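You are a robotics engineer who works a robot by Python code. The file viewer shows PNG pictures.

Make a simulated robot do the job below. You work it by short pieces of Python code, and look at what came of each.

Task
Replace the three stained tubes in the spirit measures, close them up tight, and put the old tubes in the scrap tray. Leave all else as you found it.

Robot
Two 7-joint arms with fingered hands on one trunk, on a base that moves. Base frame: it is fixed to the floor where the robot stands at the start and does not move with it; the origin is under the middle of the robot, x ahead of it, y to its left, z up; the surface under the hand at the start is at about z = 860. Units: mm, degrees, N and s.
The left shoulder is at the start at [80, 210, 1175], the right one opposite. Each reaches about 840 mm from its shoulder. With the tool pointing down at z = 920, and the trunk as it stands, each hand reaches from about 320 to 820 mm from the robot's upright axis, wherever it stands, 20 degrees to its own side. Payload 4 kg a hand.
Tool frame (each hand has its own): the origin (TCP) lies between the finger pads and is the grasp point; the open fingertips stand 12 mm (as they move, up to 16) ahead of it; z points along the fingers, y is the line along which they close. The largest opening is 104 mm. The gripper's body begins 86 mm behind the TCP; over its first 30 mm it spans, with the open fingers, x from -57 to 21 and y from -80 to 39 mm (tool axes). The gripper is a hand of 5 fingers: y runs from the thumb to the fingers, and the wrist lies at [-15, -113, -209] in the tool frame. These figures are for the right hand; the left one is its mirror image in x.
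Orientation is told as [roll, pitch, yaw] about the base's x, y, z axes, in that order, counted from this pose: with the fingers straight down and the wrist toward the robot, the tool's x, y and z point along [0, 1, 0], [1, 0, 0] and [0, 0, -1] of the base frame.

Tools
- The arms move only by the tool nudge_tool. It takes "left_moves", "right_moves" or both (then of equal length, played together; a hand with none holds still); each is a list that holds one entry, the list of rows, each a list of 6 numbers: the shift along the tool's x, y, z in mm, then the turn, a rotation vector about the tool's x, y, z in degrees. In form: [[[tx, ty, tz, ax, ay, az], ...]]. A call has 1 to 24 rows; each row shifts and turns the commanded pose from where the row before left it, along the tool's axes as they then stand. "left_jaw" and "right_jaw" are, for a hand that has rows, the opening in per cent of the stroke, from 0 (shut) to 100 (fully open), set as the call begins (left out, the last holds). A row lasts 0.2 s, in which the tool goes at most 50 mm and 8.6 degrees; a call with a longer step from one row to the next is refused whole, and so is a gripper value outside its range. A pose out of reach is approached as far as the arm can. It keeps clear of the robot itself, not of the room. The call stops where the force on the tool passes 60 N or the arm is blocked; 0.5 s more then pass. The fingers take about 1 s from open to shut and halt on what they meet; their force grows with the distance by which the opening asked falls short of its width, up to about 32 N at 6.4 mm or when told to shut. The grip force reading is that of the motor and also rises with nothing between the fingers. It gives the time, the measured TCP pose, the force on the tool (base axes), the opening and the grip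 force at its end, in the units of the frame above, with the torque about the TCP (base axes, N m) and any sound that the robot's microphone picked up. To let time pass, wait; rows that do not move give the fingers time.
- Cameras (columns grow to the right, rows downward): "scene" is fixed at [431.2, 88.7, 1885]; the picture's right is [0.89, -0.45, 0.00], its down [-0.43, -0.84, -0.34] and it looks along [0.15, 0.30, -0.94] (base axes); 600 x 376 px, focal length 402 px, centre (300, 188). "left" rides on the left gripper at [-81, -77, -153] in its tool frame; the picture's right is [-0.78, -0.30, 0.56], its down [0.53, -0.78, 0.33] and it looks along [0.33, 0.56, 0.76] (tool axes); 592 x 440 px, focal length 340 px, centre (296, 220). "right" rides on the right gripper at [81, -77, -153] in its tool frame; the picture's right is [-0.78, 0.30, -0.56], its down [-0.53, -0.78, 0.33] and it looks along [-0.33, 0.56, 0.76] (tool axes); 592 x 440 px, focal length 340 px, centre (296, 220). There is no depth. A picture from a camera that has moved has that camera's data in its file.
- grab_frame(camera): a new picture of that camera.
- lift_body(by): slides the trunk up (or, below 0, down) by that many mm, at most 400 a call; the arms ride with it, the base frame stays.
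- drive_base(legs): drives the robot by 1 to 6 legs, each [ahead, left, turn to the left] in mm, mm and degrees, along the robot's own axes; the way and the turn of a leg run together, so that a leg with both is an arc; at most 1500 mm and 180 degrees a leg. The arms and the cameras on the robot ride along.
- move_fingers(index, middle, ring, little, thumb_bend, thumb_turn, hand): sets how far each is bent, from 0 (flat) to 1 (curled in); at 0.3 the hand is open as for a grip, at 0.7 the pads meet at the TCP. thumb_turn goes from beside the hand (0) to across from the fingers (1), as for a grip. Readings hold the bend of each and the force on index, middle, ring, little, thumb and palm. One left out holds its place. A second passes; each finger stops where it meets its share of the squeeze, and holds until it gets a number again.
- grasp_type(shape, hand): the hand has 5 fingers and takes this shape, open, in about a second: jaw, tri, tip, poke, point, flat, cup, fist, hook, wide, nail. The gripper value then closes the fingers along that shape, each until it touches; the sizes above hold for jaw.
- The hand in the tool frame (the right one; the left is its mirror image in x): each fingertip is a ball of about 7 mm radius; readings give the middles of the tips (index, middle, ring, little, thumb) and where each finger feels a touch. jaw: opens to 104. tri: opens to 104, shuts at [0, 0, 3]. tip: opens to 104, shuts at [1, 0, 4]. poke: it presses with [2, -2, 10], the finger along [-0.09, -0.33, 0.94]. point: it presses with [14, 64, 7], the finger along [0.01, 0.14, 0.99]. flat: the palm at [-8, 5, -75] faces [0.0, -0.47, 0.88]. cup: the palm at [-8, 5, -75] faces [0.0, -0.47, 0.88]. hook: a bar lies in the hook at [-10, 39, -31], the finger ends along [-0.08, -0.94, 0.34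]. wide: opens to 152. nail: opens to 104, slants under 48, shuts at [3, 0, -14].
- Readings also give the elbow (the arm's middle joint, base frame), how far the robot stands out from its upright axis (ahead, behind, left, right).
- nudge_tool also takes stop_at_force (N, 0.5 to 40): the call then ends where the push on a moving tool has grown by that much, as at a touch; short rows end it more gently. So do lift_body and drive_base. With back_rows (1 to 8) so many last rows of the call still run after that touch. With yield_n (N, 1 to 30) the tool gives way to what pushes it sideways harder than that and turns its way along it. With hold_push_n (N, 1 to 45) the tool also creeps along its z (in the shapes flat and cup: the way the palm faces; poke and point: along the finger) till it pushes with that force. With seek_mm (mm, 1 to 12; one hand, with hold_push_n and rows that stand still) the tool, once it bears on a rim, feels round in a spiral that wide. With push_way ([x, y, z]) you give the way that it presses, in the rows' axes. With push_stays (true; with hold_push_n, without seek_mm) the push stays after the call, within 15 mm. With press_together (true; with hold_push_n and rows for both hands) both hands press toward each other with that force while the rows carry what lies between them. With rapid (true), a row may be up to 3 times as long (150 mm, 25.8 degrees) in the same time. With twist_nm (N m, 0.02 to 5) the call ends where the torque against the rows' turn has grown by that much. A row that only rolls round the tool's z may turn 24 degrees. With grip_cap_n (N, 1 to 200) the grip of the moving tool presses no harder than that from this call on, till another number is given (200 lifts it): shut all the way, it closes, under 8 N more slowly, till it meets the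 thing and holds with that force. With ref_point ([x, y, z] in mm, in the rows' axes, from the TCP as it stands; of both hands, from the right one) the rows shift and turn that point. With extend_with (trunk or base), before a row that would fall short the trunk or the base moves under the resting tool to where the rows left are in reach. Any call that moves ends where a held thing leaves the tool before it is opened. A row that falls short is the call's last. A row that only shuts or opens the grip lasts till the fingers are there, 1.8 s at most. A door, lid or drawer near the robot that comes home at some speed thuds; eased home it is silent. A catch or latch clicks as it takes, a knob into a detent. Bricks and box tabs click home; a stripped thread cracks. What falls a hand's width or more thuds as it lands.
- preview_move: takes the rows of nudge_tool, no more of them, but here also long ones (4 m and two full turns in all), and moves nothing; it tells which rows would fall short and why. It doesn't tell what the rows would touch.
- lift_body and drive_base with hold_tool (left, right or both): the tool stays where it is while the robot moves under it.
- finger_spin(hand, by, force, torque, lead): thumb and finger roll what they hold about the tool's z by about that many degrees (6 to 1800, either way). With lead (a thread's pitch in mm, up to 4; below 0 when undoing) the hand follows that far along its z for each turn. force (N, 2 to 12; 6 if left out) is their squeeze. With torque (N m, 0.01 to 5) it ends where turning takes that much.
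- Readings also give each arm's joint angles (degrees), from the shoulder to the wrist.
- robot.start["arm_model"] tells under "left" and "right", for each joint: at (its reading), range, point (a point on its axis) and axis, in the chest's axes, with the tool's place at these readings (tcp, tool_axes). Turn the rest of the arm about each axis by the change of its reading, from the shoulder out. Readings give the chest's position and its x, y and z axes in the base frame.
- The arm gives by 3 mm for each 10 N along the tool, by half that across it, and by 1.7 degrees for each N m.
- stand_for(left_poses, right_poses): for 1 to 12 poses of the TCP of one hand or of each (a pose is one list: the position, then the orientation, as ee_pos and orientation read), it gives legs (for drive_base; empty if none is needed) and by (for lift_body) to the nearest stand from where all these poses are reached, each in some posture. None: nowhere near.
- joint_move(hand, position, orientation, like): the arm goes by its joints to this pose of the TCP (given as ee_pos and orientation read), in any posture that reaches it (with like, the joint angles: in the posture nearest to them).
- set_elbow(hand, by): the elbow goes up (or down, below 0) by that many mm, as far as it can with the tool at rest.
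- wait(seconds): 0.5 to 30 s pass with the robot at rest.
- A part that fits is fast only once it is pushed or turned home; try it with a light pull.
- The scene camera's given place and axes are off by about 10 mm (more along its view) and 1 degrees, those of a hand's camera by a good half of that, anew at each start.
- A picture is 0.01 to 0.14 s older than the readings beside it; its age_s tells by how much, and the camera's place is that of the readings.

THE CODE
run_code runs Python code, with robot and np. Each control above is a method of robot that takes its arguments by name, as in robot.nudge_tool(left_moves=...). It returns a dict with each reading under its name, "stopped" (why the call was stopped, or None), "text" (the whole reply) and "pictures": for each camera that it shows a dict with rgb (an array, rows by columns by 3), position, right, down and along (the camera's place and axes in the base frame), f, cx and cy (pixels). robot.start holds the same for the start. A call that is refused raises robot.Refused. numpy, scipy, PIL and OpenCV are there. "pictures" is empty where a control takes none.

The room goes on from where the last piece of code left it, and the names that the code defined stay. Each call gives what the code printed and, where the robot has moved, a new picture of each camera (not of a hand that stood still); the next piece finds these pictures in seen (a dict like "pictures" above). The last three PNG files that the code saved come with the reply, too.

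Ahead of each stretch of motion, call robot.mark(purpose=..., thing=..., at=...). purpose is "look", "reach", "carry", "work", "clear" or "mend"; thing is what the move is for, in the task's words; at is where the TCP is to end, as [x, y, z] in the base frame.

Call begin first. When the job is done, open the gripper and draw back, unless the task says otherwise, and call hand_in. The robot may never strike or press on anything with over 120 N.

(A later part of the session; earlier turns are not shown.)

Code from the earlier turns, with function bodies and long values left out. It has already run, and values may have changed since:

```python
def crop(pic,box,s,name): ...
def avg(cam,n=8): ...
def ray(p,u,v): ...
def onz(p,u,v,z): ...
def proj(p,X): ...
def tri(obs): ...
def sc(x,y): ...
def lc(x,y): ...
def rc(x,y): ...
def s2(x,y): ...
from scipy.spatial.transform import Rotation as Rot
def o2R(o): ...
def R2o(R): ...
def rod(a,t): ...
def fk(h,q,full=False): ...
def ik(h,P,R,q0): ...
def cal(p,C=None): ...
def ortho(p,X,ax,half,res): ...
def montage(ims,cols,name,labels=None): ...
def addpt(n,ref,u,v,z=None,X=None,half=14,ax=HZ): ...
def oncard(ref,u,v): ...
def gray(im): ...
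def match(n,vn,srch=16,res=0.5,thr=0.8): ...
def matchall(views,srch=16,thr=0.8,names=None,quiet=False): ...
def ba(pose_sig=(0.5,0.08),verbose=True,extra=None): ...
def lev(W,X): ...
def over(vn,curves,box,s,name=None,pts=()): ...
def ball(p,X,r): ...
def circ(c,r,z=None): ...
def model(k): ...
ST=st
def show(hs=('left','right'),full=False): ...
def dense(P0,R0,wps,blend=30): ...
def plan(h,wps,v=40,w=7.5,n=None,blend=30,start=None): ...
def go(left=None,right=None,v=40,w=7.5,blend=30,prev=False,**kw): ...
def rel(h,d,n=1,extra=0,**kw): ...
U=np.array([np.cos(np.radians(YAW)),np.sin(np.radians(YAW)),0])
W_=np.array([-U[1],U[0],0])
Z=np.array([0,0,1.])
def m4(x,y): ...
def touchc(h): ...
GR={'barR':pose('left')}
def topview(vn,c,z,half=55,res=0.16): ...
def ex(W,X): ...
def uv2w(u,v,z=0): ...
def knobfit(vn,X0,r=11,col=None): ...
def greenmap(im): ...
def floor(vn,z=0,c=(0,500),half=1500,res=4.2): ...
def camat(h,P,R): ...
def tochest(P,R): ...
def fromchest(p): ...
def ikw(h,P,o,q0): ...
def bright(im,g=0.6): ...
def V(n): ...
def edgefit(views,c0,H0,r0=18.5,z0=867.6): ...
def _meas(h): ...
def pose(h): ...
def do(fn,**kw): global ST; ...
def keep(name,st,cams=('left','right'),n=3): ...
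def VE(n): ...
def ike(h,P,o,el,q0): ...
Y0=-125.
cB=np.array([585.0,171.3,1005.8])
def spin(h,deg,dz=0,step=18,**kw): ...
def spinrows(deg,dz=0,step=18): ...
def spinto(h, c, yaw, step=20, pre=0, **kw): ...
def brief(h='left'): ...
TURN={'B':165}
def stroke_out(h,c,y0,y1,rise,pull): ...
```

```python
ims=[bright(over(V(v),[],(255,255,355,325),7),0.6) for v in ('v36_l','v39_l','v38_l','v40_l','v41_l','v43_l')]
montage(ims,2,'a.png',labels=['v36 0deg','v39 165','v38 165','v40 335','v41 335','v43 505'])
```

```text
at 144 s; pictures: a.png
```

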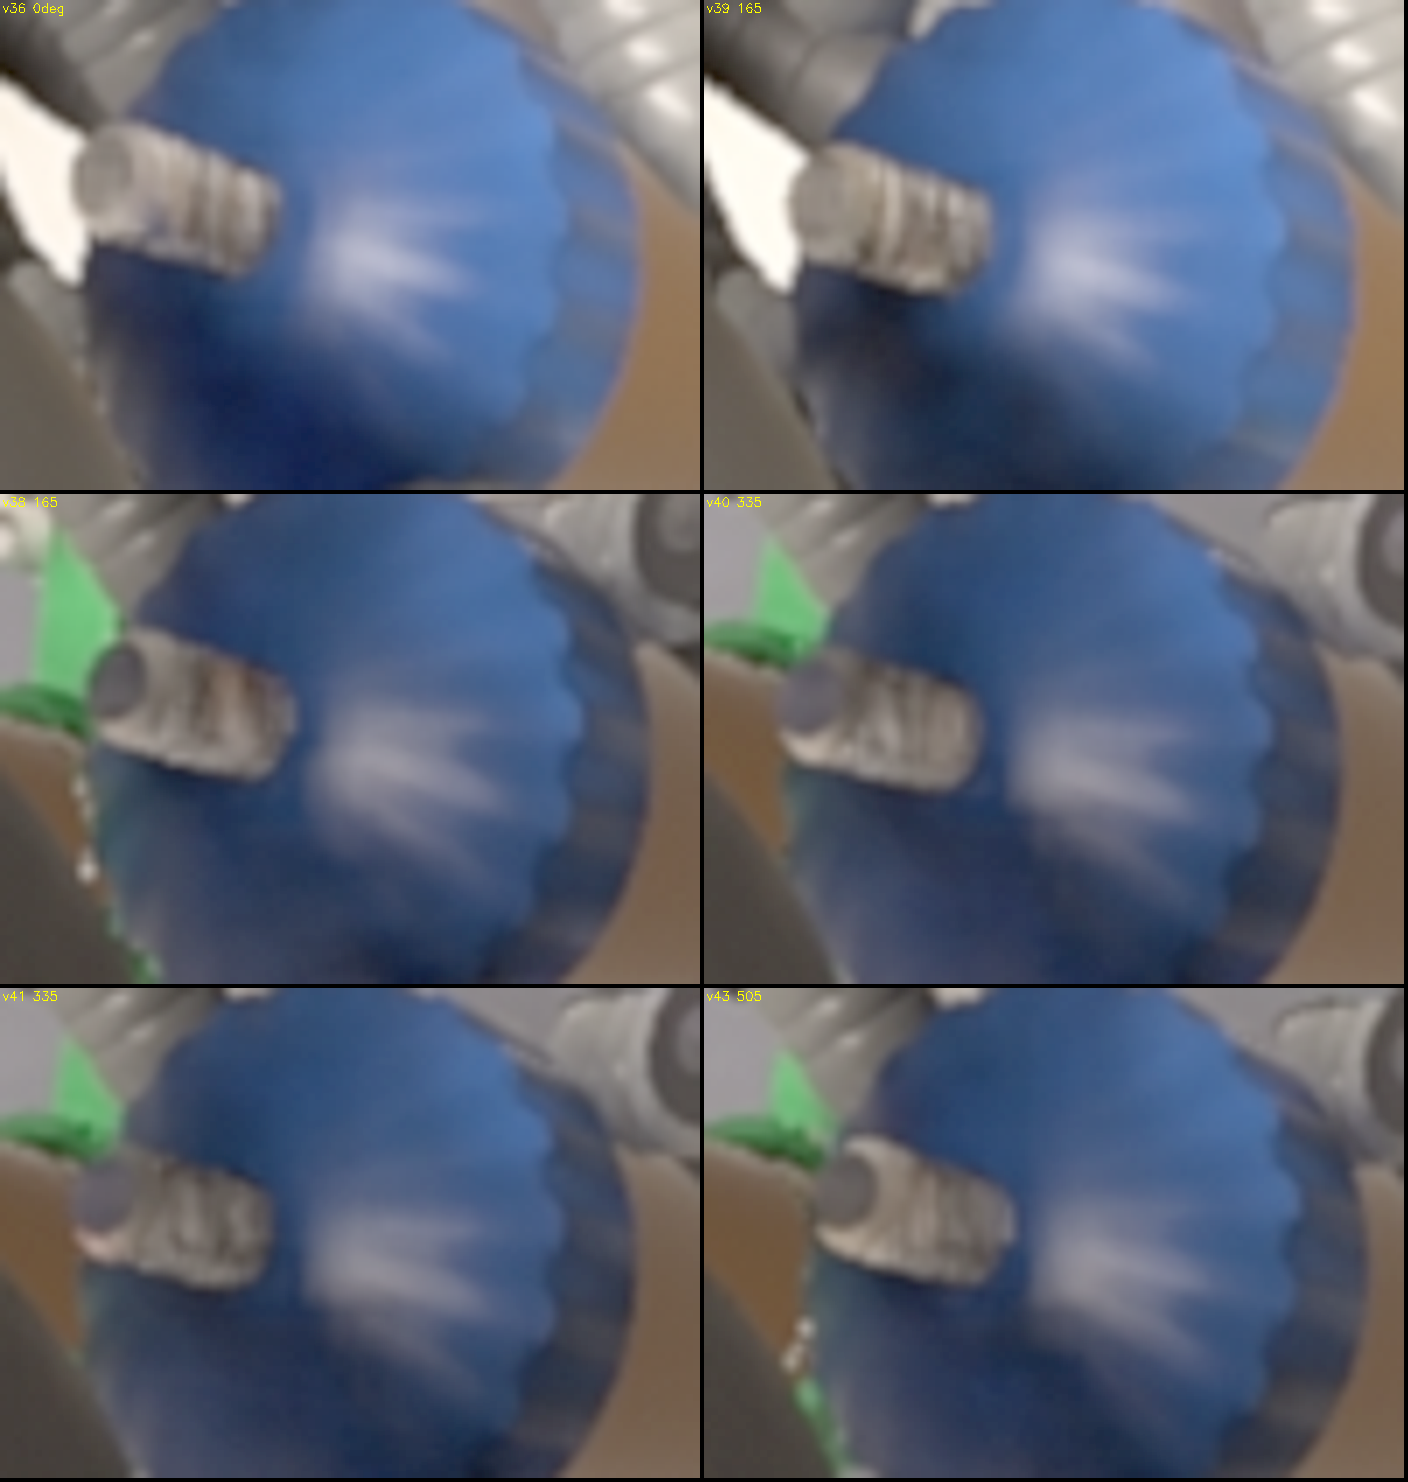

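```python
PITCH=1.25
cB=np.array([585.0,171.0,1005.6])
Y0=-140.
def stroke_out(h,key,c0,y0,y1):
    spinto(h,c0+Z*(TURN[key]/360*PITCH),y0,step=23,pre=1,**{h+'_jaw':54})
    if ST['stopped']: brief(h);return False
    TURN[key]+=y1-y0
    spinto(h,c0+Z*(TURN[key]/360*PITCH),y1,step=22,pre=1,grip_cap_n=12,twist_nm=0.5,**{h+'_jaw':0});brief(h)
    return not ST['stopped']
for k in range(2):
    if not stroke_out('left','B',cB,Y0,45): break
print(TURN)
keep('v44',ST)
rel('left',[0,0,6],n=4,stop_at_force=3);brief();brief('right')
keep('v45',ST)
montage([bright(over(V(v),[],(255,255,355,325),7),0.6) for v in ('v44_l','v45_l')]+[over(V(v),[],(180,200,330,305),4.66) for v in ('v44_r','v45_r')],2,'a.png')
```

```text
151.4 left [586.1, 171.4, 1008.7] [-0.2, -0.1, 45.3] F [-0.1, 0.9, 1.8] M [0.02, 0.02, -0.02] gap 36.4 g 11.6 tc [-1.  -0.6] | None []
158.6 left [584.9, 170.6, 1009.1] [0.1, -0.3, 45.0] F [0.3, 1.3, 1.2] M [0.02, -0.04, 0.0] gap 36.3 g 9.7 tc [-3.3 -0.9] | None []
{'B': 875.0}
160.0 left [584.5, 171.9, 1009.8] [0.3, -0.2, 44.9] F [-0.1, -0.3, -1.6] M [0.02, 0.0, 0.01] gap 36.2 g 11.6 tc [-1.8 -0.9] | stopped in row 4 (left hand): the force on the tool changed by as much as w []
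160.0 right [584.9, 165.9, 973.2] [75.0, 0.0, -17.2] F [1.6, -0.9, 0.6] M [-0.04, -0.05, 0.0] gap 26.4 g 18.3 tc [ 0.1 -1.7] | stopped in row 4 (left hand): the force on the tool changed by as much as w []
at 160 s; pictures: scene, a.png
```

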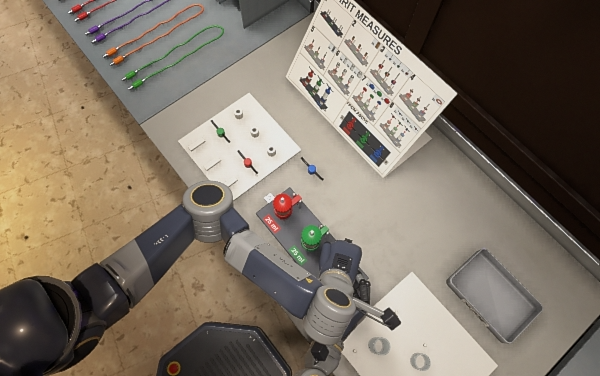

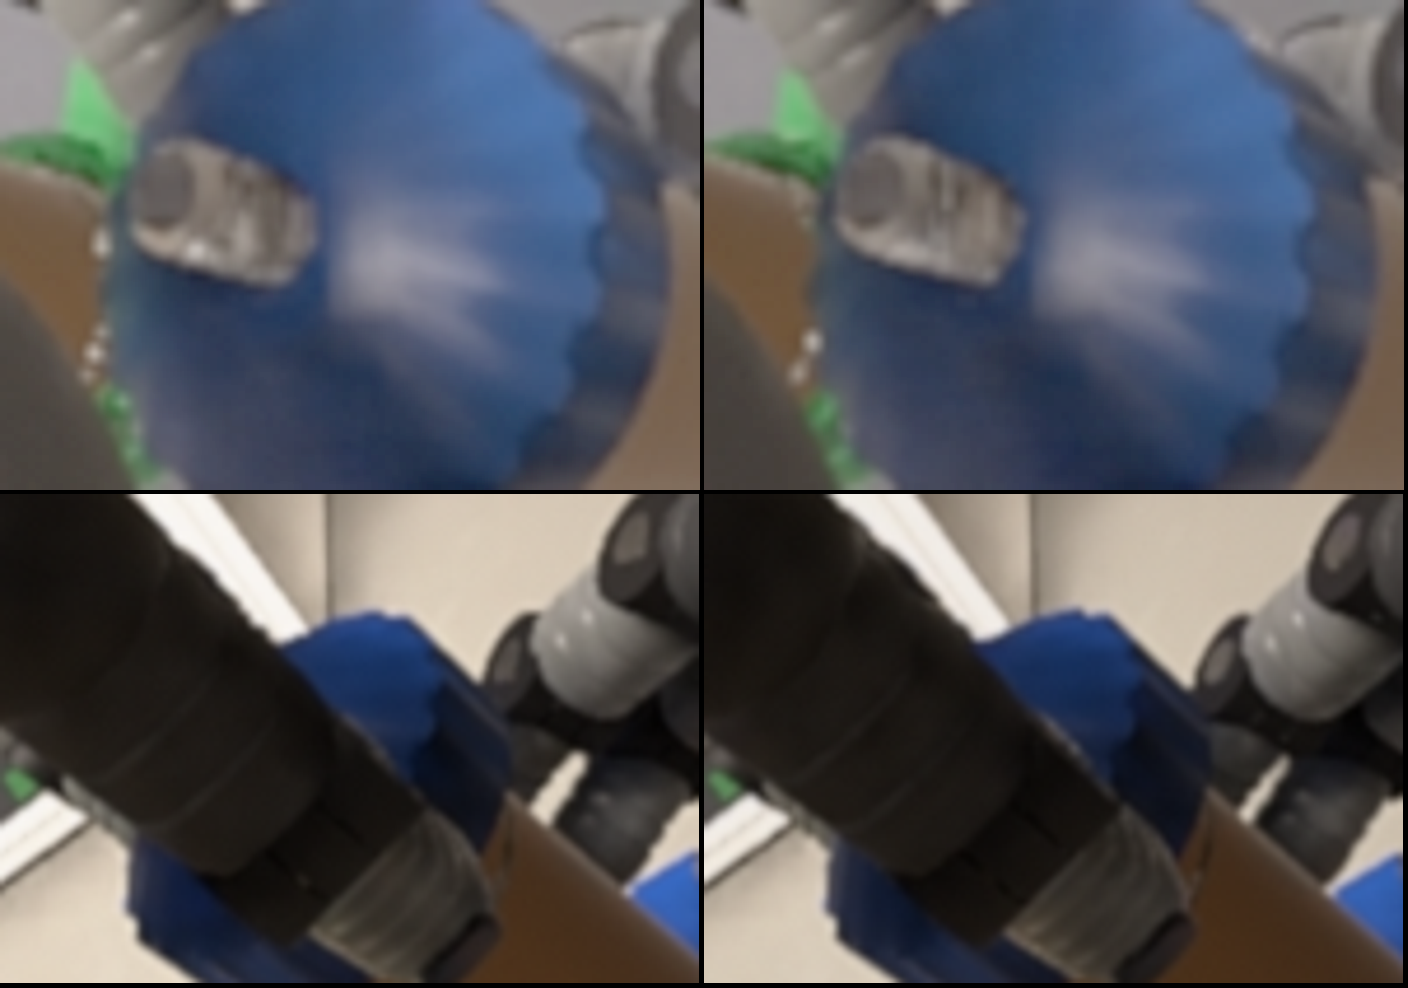

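```python
def free_test(h):
    rel(h,[0,0,6],n=4,stop_at_force=3);brief(h);return not ST['stopped']
Y0=-148.
free=False
for j in range(2):
    ok=True
    for k in range(2):
        ok=stroke_out('left','B',cB,Y0,47)
        if not ok: break
    print(TURN)
    if not ok: break
    free=free_test('left')
    keep('v46_%d'%j,ST)
    if free: break
montage([bright(over(V(v),[],(255,255,355,325),7),0.6) for v in ('v46_0_l','v46_%d_l'%j)]+[over(V(v),[],(180,200,330,305),4.66) for v in ('v46_0_r','v46_%d_r'%j)],2,'a.png')
```

```text
167.4 left [585.8, 171.0, 1011.0] [-0.1, -0.5, 47.0] F [0.1, 0.7, 1.2] M [0.03, -0.01, -0.04] gap 36.2 g 11.7 tc [ 3.  -0.5] | None []
174.5 left [584.6, 169.8, 1010.9] [-0.2, -0.1, 47.1] F [-0.6, 2.2, 3.7] M [0.07, -0.06, -0.02] gap 32.4 g 12.2 tc [-11.  -2.] | None []
{'B': 1265.0}
175.8 left [585.8, 169.8, 1016.0] [0.1, -0.1, 47.1] F [-1.0, 1.5, -0.8] M [0.0, 0.01, 0.02] gap 33.4 g 8.3 tc [-8.4 -2.6] | None []
at 176 s; pictures: scene, left, a.png
```

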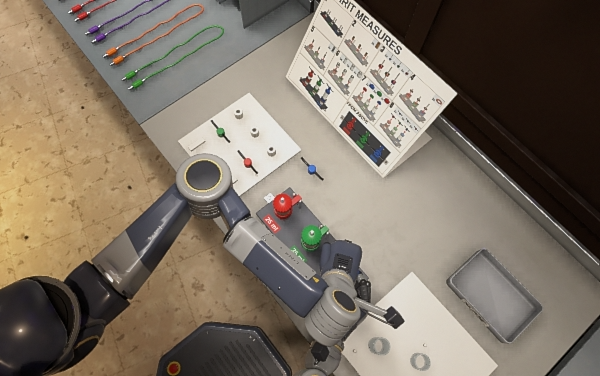

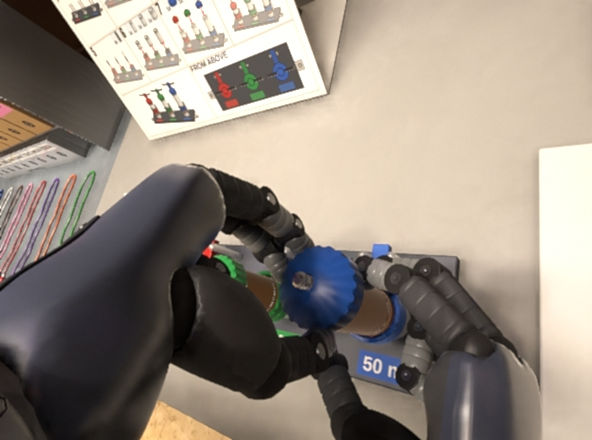

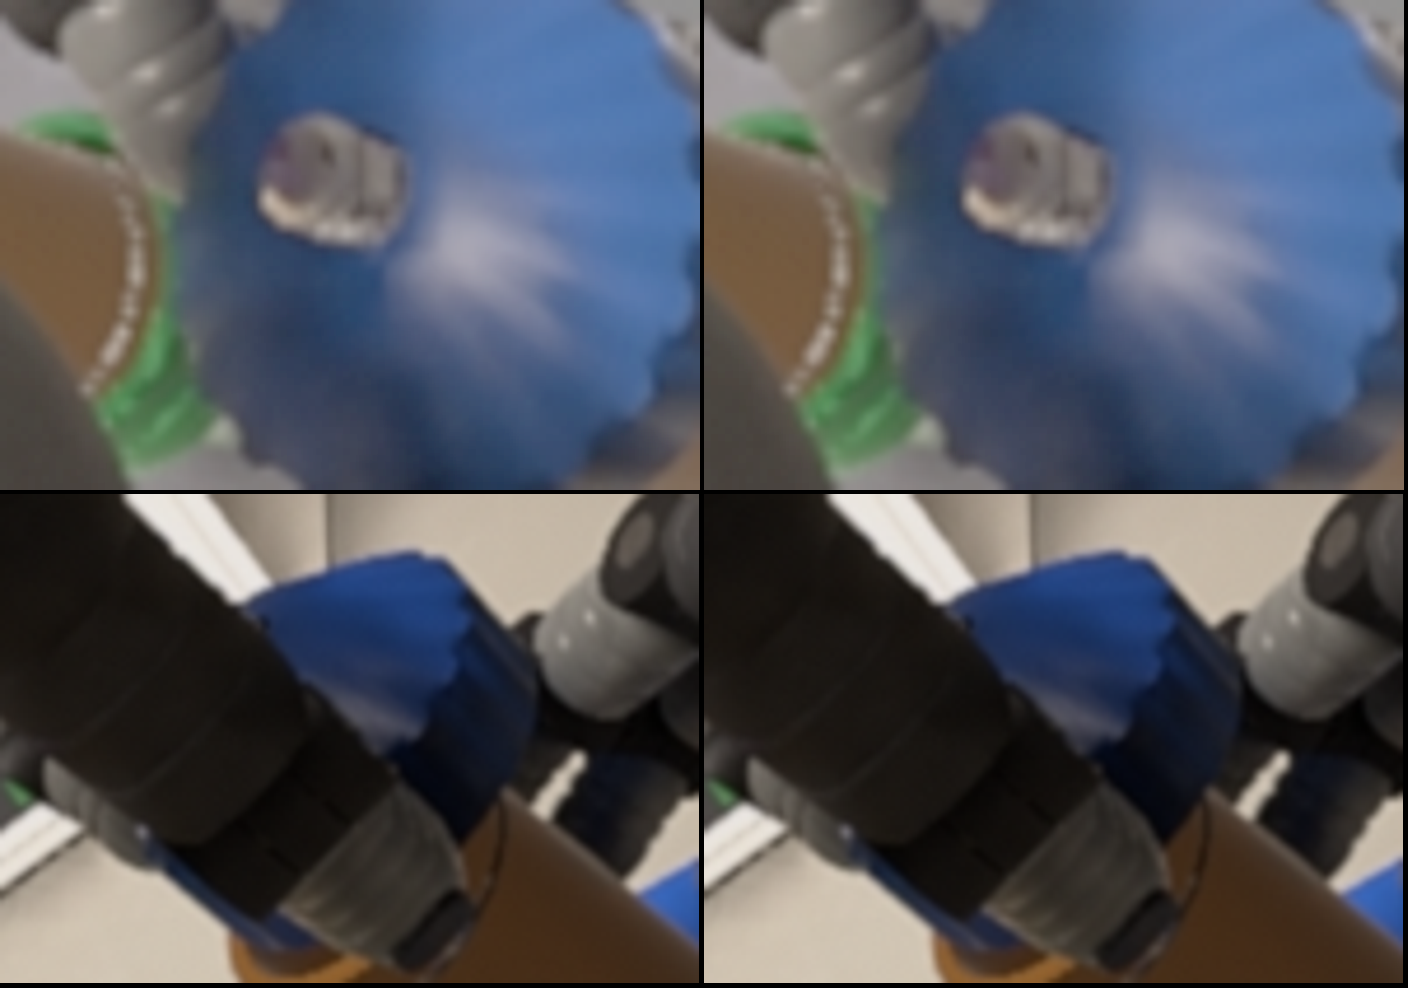

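```python
show(full=True)
keep('v47',ST,('left','right','scene'))
cur=[circ(cB,22.5,1007+9),circ(cB,22.5,996+9),circ(cB,3.3,1033),circ(cB,23,927),circ(cB,18.6,996)]
montage([bright(over(V('v47_l'),cur,(230,200,430,400),3.5),0.7),bright(over(V('v47_r'),cur,(160,170,360,370),3.5),0.7)],2,'a.png')
```

```text
t 175.8 stopped: None
  left [585.8, 169.8, 1016.0] [0.1, -0.1, 47.1] F [-1.0, 1.5, -0.8] M [0.0, 0.01, 0.02] gap 33.4 grip 8.3 [6.5, 2.1, 0.0, 0.1, 7.5, 0.0]
   tips [[-9.5, 24.0, 4.3], [8.7, 17.8, 2.0], [25.2, -3.9, -66.3], [37.3, -5.1, -71.2], [0.0, -27.8, 2.9]] q [7.6, 82.5, -88.9, 88.6, 47.8, -105.8, 110.1] elb [401.7, 382.1, 1216.9]
  right [586.0, 163.6, 974.0] [75.0, -0.1, -17.2] F [1.5, -1.6, 1.4] M [-0.05, -0.05, 0.02] gap 26.5 grip 17.6 [10.1, 9.4, 0.1, 0.0, 16.6, 0.0]
   tips [[8.7, 20.3, 4.2], [-9.4, 21.3, 4.7], [-24.9, -5.2, -65.8], [-37.4, -6.1, -71.1], [1.0, -23.7, 2.3]] q [-94.0, 53.4, 122.0, 102.3, 44.2, -47.0, -21.4] elb [134.6, 82.5, 1085.6]
   > left_touch: [[-9.9, 19.4, 3.8], [5.3, 14.2, 4.4], -, -, [-2.0, -22.4, 3.0]]
   > right_touch: [[8.7, 15.7, 2.6], [-8.1, 16.5, 5.1], -, -, [0.5, -19.0, 3.5]]
   > left joints allow a turn about the tool's z of: [240.0, -90.0]
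at 176 s; pictures: a.png
```

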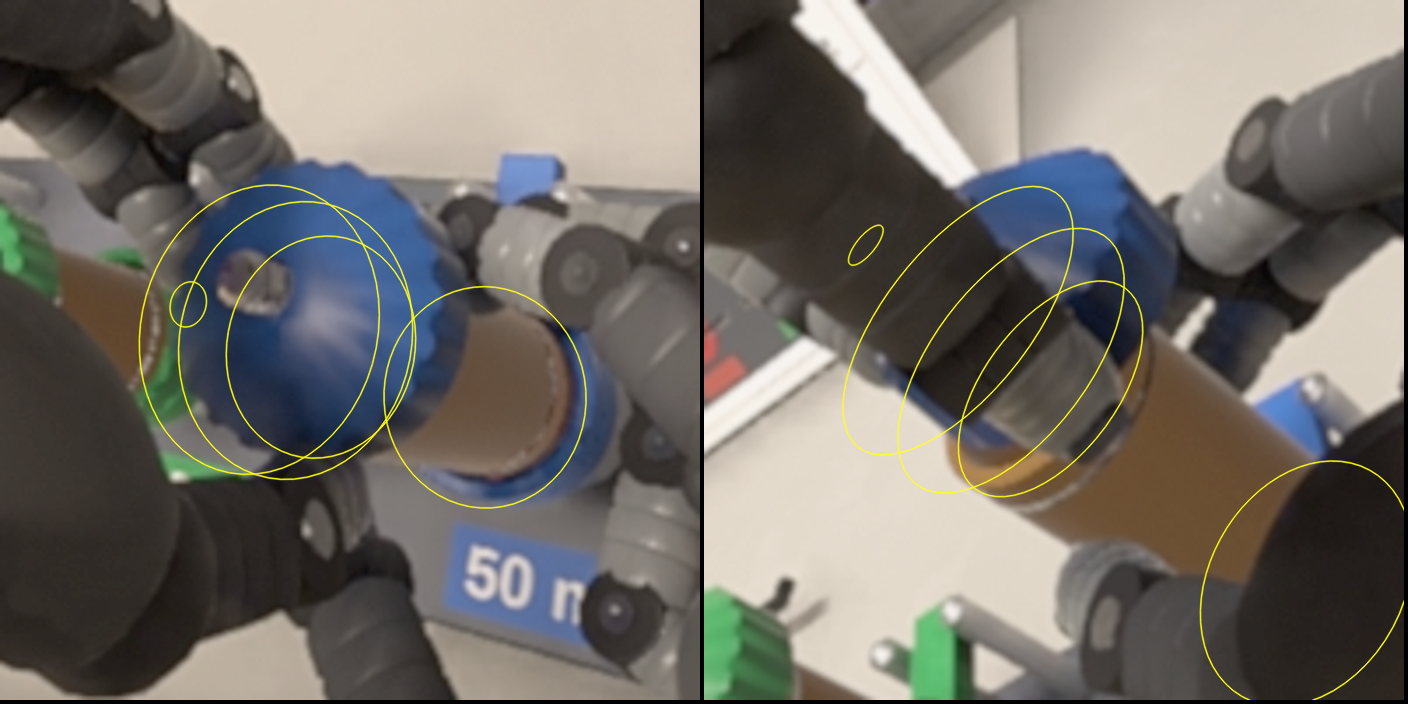

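```python
X=onz(V('v47_l'),230+238/3.5,200+276/3.5,1033);print(X)
d=np.array([585,171,0])-X;d[2]=0;print(d)
robot.mark(purpose='mend',thing='cap of the 50 ml measure',at=list(pose('left')[0]+d-Z*5))
rel('left',d*0.9,n=3);brief();brief('right')
rel('left',[0,0,-6],n=4,stop_at_force=2);brief();brief('right')
keep('v48',ST)
cur=[circ(cB,22.5,1007+4.4),circ(cB,22.5,996+4.4),circ(cB,3.3,1033),circ(cB,23,927),circ(cB,18.6,996)]
montage([bright(over(V('v48_l'),cur,(230,200,430,400),3.5),0.7),bright(over(V('v48_r'),cur,(160,170,360,370),3.5),0.7)],2,'a.png')
```

```text
[ 591.56812905  164.39113977 1033.        ]
[-6.56812905  6.60886023  0.        ]
176.9 left [580.0, 175.7, 1015.4] [0.0, -0.1, 47.1] F [0.7, -0.1, 0.2] M [-0.01, 0.02, -0.01] gap 34.2 g 8.7 tc [-7.3 -2. ] | None []
176.9 right [585.6, 166.2, 972.7] [75.0, 0.0, -17.1] F [-0.4, -1.5, -0.3] M [-0.05, 0.02, 0.01] gap 27.0 g 18.2 tc [ 0.4 -0.9] | None []
178.2 left [579.7, 177.2, 1010.0] [0.0, -0.2, 47.1] F [0.4, 0.0, 0.7] M [0.04, -0.04, -0.01] gap 33.6 g 9.8 tc [-8.  -2.1] | None []
178.2 right [585.6, 165.8, 972.6] [75.0, 0.0, -17.2] F [0.2, -0.5, 0.1] M [-0.06, 0.0, 0.05] gap 27.0 g 18.1 tc [ 0.4 -1.1] | None []
at 178 s; pictures: scene, left, a.png
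```

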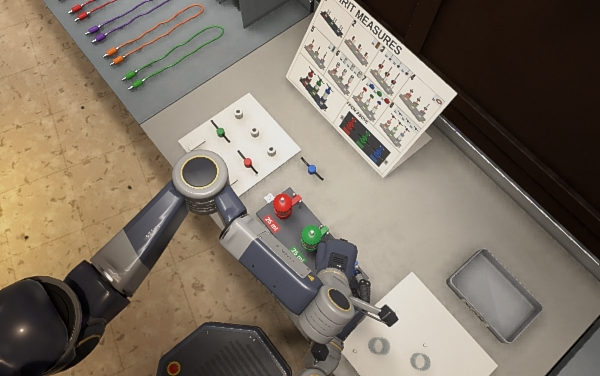

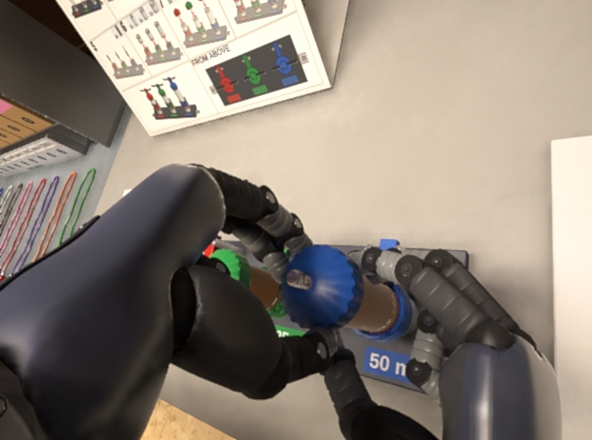

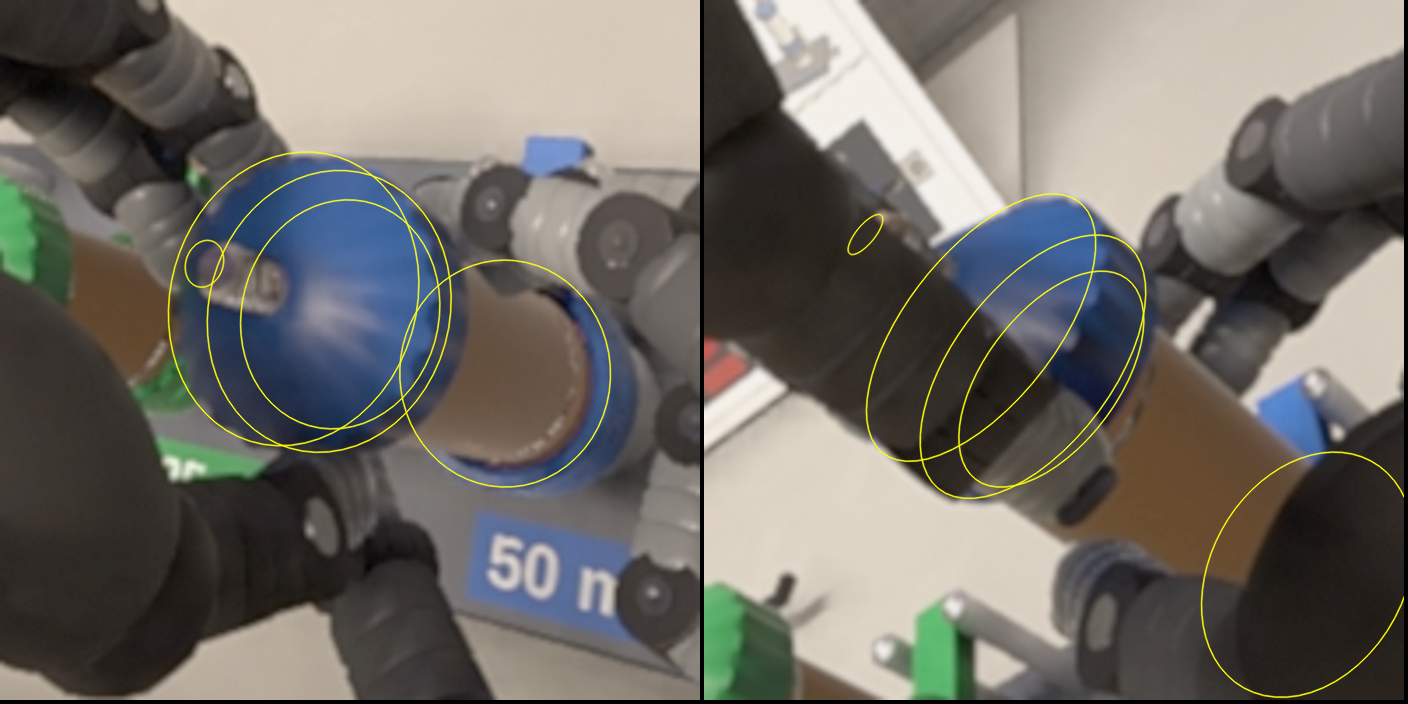

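```python
spinto('left',np.array([585,171,1009.0]),35,step=10,pre=1,left_jaw=56);brief()
keep('v49',ST)
montage([bright(over(VE('v49_l'),cur,(230,200,430,400),3.5),0.7),bright(over(V('v49_r'),cur,(160,170,360,370),3.5),0.7)],2,'a.png')
```

```text
180.2 left [584.1, 171.8, 1009.6] [0.1, 0.2, 35.2] F [-0.2, -0.2, -0.6] M [0.05, 0.01, 0.0] gap 58.8 g 0.1 tc [-1.8 -0.2] | None []
at 180 s; pictures: scene, left, a.png
```

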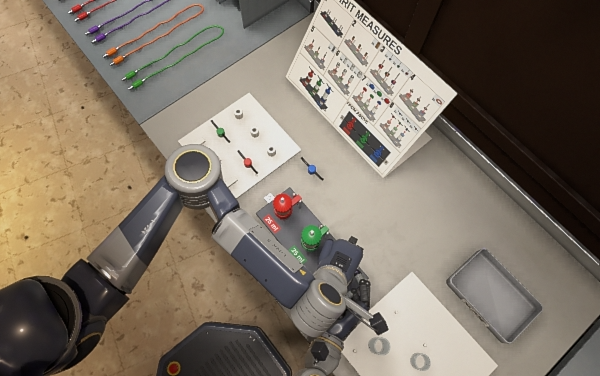

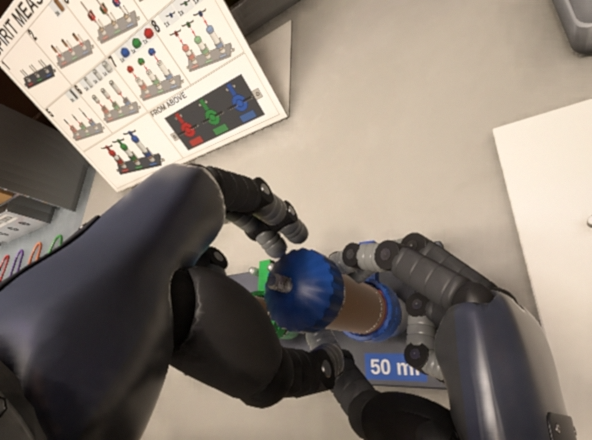

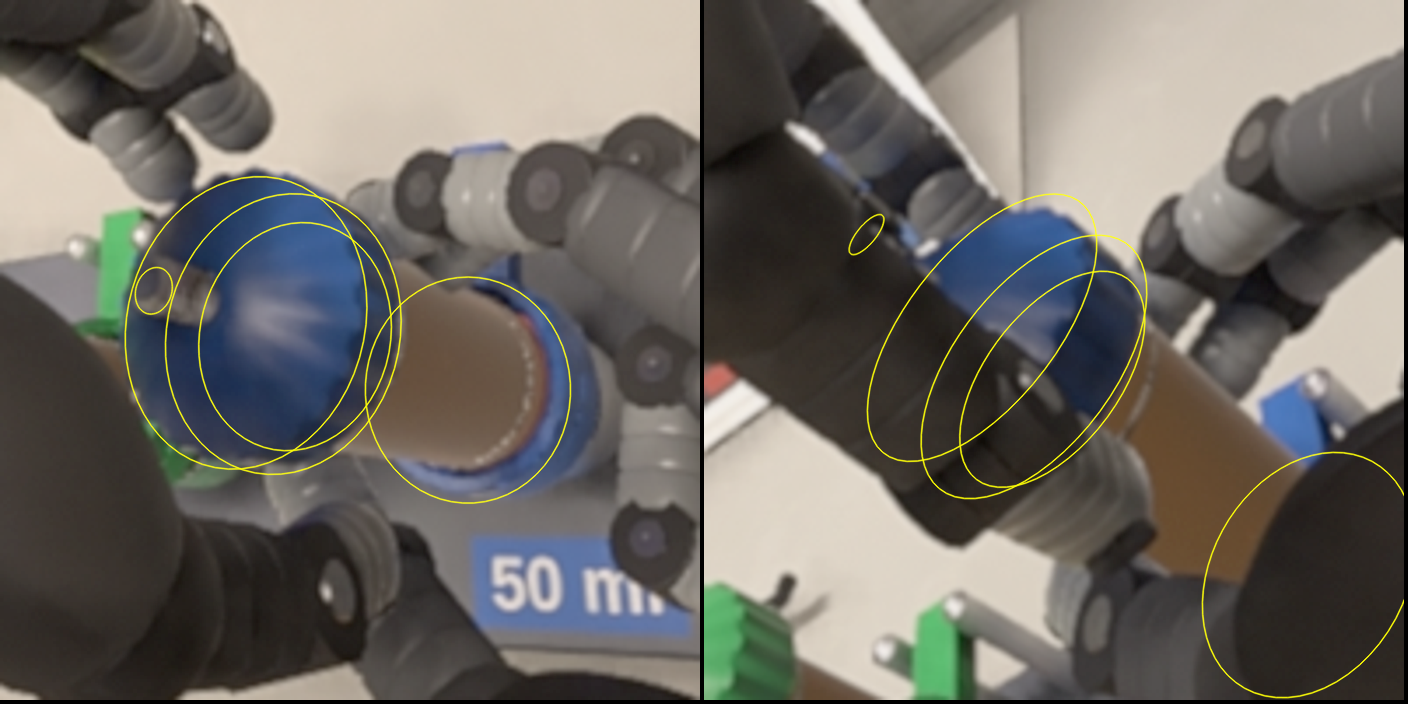

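```python
robot.mark(purpose='carry',thing='cap of the 50 ml measure',at=[585,171,1050])
do('nudge_tool',left_moves=[[[0]*6]*2],left_jaw=35,grip_cap_n=10);brief();print(ST['left_finger forces'])
GR['capB']=pose('left');keep('v50',ST)
rel('left',[0,0,12],n=4,stop_at_force=3);brief();print(ST['left_finger forces'])
keep('v51',ST)
montage([bright(over(VE('v51_l'),cur,(230,200,430,400),3.5),0.7),bright(over(V('v51_r'),cur,(160,170,360,370),3.5),0.7)],2,'a.png')
```

```text
181.7 left [584.4, 170.8, 1008.4] [0.2, 0.1, 35.3] F [0.3, 0.6, -0.4] M [0.02, -0.02, 0.0] gap 40.3 g 9.9 tc [0.3 1.5] | None []
[4.0, 4.7, 0.0, 0.0, 8.3, 0.0]
182.8 left [584.4, 170.2, 1011.8] [0.2, 0.1, 35.4] F [-0.8, 0.9, -0.1] M [0.03, -0.01, 0.0] gap 39.6 g 9.9 tc [0.2 0.6] | stopped in row 3 (left hand): the force on the tool changed by as much as w []
[3.6, 5.0, 0.0, 0.0, 8.2, 0.0]
at 183 s; pictures: scene, left, a.png
```

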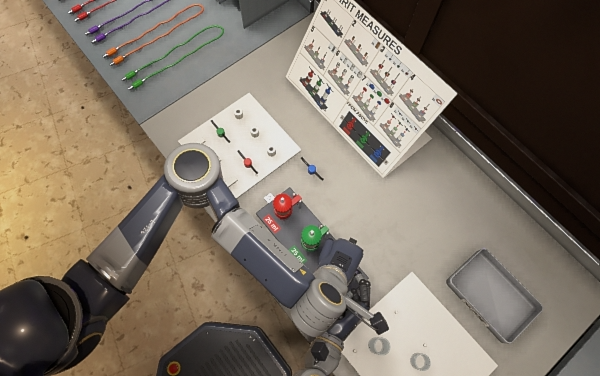

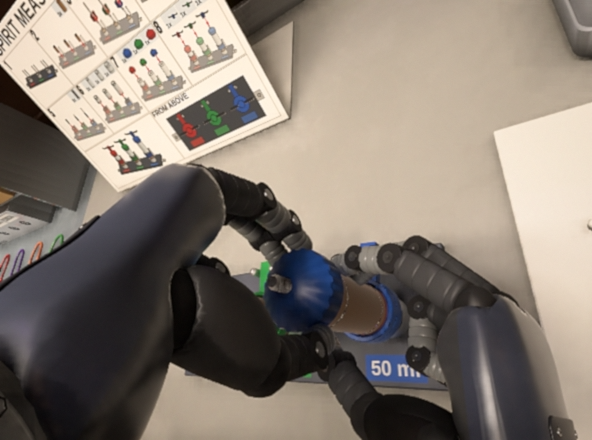

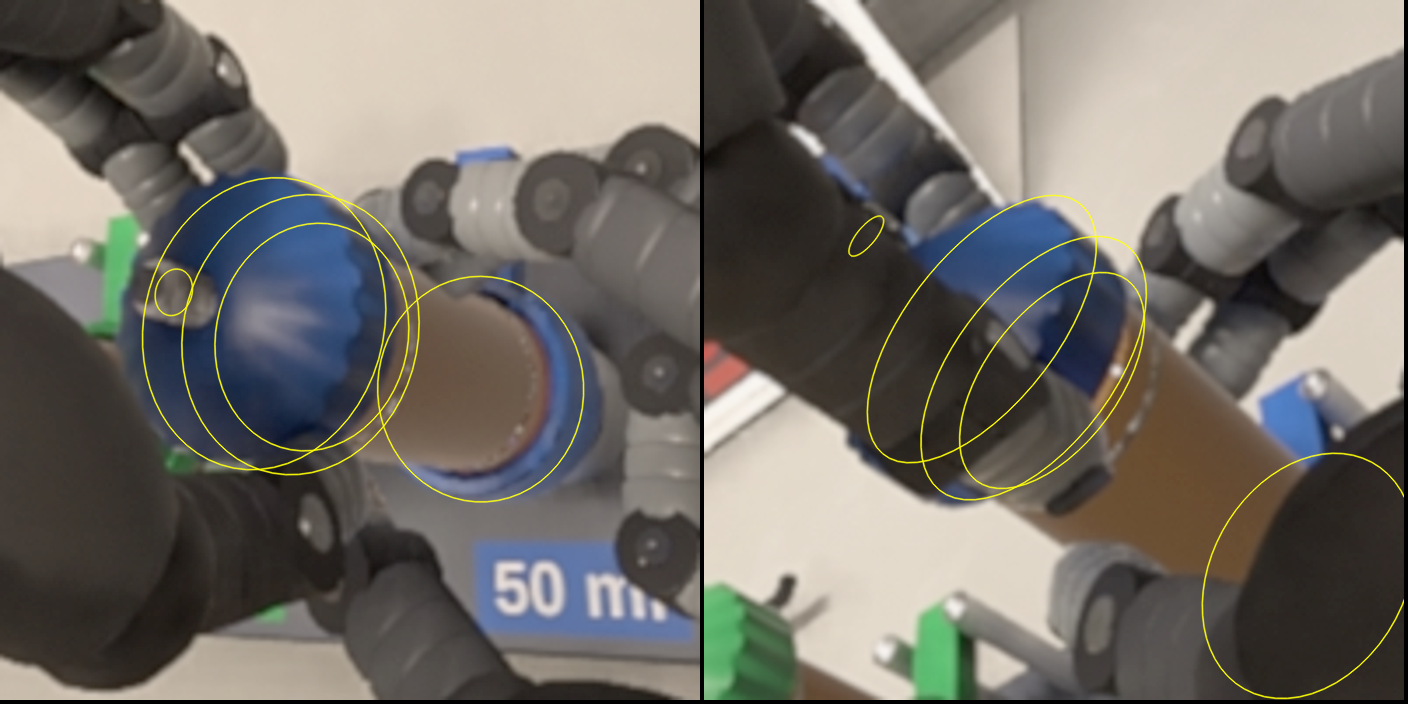

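```python
robot.mark(purpose='work',thing='cap of the 50 ml measure',at=[585,171,1020])
spin('left',22,dz=-1,step=8,twist_nm=0.4);brief()
rel('left',[0,0,9],n=4,stop_at_force=3);brief();print(ST['left_finger forces'])
keep('v52',ST)
montage([bright(over(VE('v52_l'),cur,(230,200,430,400),3.5),0.7),bright(over(V('v52_r'),cur,(160,170,360,370),3.5),0.7)],2,'a.png')
```

```text
184.2 left [584.2, 170.7, 1009.4] [0.1, 0.1, 57.1] F [0.4, 1.4, 0.4] M [0.0, -0.01, 0.01] gap 39.7 g 9.6 tc [0.2 1. ] | None []
185.4 left [584.0, 170.8, 1019.2] [0.1, 0.0, 56.9] F [0.6, -0.4, 0.2] M [-0.01, 0.02, -0.01] gap 39.4 g 9.6 tc [-1.3  0.5] | None []
[4.0, 5.4, 0.0, 0.1, 9.1, 0.0]
at 185 s; pictures: scene, left, a.png
```

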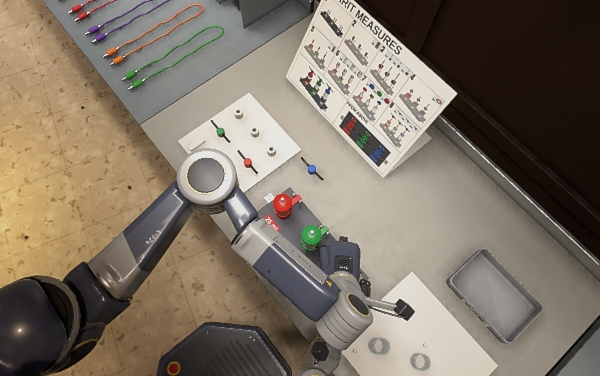

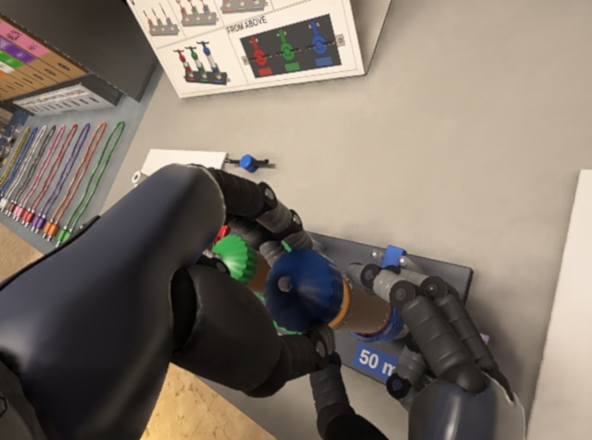

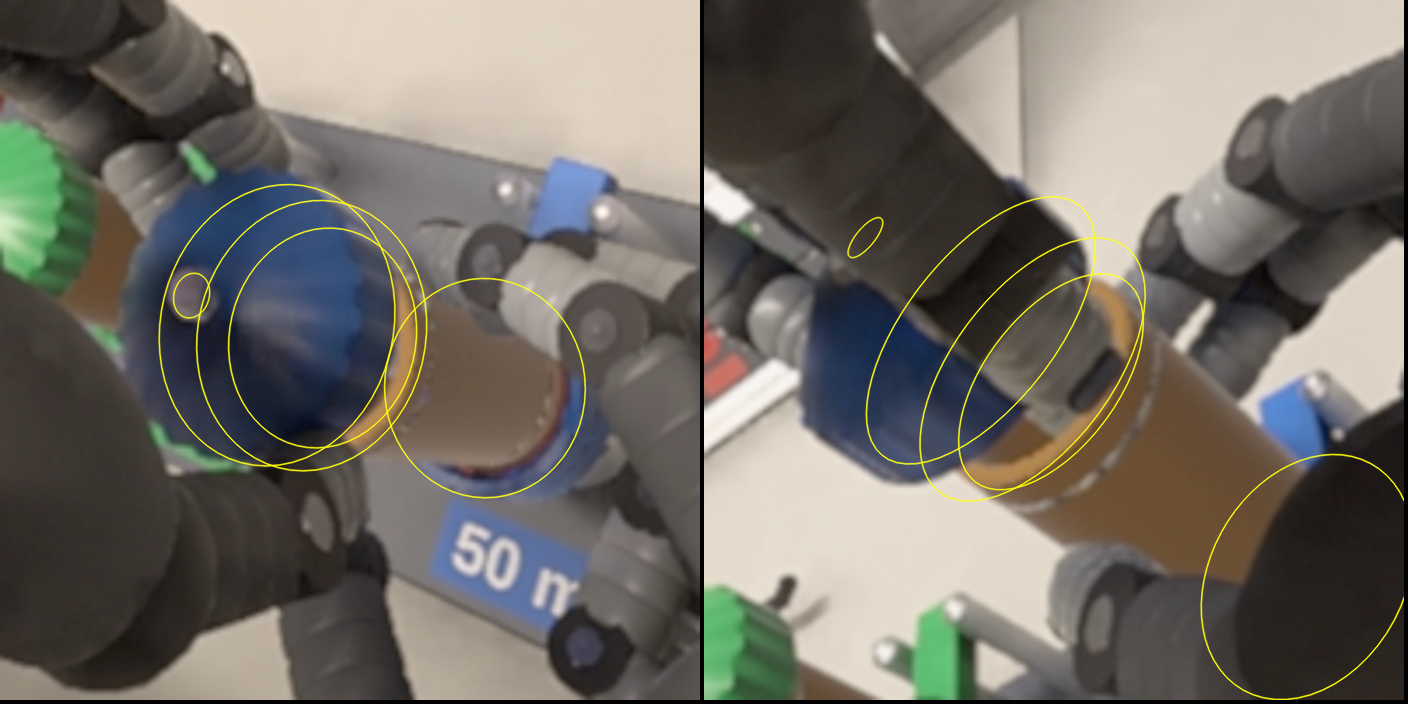

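```python
for y in (13,-10,-25,-40):
    q=camat('left',uv2w(650,270,1075),o2R([0,0,y]));print(y,proj(q,np.array([[585,171,927],[585,171,1000]])).round().tolist())
robot.mark(purpose='carry',thing='cap of the 50 ml measure',at=list(uv2w(650,275,1075)))
P,R=pose('left')
rel('left',[0,0,36],n=4);brief()
keep('v53',ST)
Lw=[(uv2w(615,80,1075),45),(uv2w(650,275,1075),-25)]
go(left=Lw,v=35,w=7);brief()
keep('v54',ST)
cur=[circ(cB,3.3,1033),circ(cB,23,927),circ(cB,18.6,996)]
montage([bright(over(VE('v53_l'),cur,(230,200,430,400),3.5),0.7),bright(over(V('v54_r'),cur,(160,170,400,410),2.9),0.7)],2,'a.png')
```

```text
13 [[781.0, 214.0], [873.0, 154.0]]
-10 [[637.0, 117.0], [662.0, 45.0]]
-25 [[550.0, 91.0], [551.0, 26.0]]
-40 [[475.0, 86.0], [461.0, 30.0]]
186.7 left [584.2, 171.3, 1054.7] [0.1, 0.1, 56.9] F [0.1, 0.1, -0.2] M [-0.01, 0.0, -0.03] gap 39.4 g 10.1 tc [-1.3  0.5] | None []
190.1 left [573.9, 413.5, 1075.2] [-0.2, -0.2, -25.1] F [0.6, 0.0, -0.3] M [0.02, 0.01, 0.0] gap 39.5 g 9.8 tc [-1.3  1.1] | None []
at 190 s; pictures: scene, left, a.png
```

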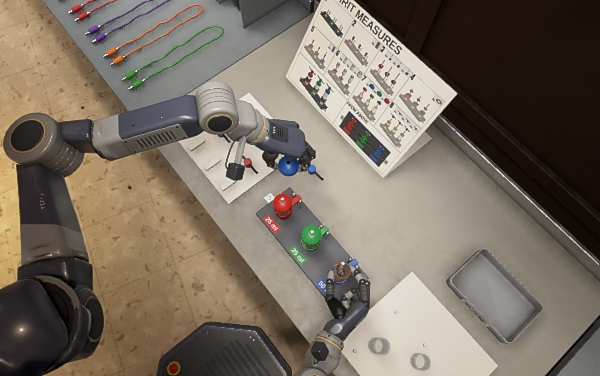

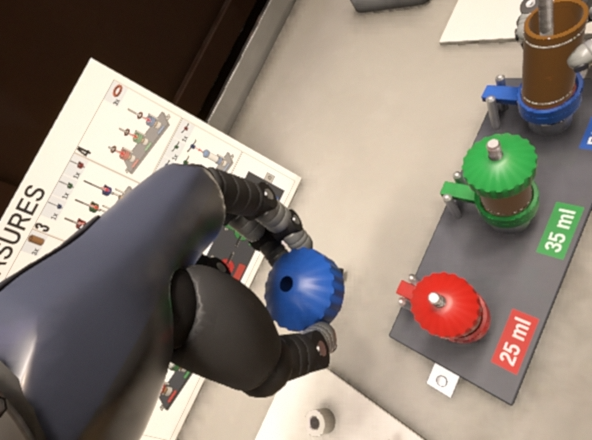

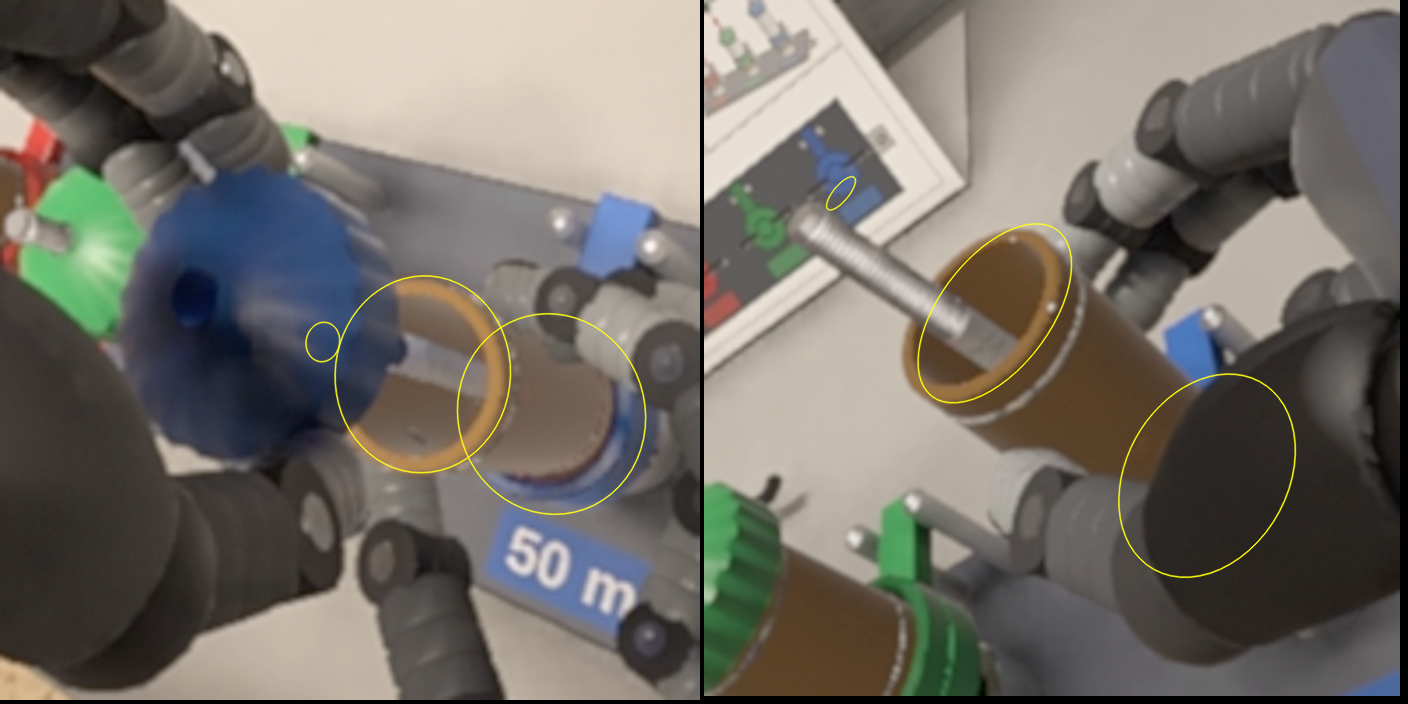

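```python
def rimc(z):
    return [onz(V('v0_s'),325+x/6,235+y/6,z) for x,y in [(952,80),(1305,428),(1108,652),(750,275)]]
for z in (885,890,895): print(z,[(round(X@U),round(X@W_)) for X in rimc(z)],[(round(X@U),round(X@W_)) for X in [onz(V('v0_r'),x/4,30+y/4,z) for x,y in [(1008,120),(1337,322),(1317,518),(950,325)]]])
def rect(u0,u1,v0,v1,z): return np.array([uv2w(u0,v0,z),uv2w(u1,v0,z),uv2w(u1,v1,z),uv2w(u0,v1,z),uv2w(u0,v0,z)])
cur=[rect(812,922,-325,-145,890),rect(812,922,-325,-145,860)]
montage([over(V('v26_r'),cur,(200,55,380,215),3.9),over(V('v0_s'),cur,(435,235,555,355),5.2),over(V('v30_r'),cur,(370,0,592,160),3.15),over(V('v1_r'),cur,(200,80,330,195),5.4)],2,'a.png')
```

```text
885 [(936, -141), (938, -323), (813, -327), (812, -143)] [(940, -145), (942, -331), (817, -328), (815, -143)]
890 [(933, -141), (935, -322), (811, -326), (810, -142)] [(933, -144), (936, -327), (812, -324), (810, -141)]
895 [(931, -140), (933, -320), (810, -324), (808, -141)] [(927, -142), (930, -323), (807, -320), (805, -140)]
at 190 s; pictures: a.png
```

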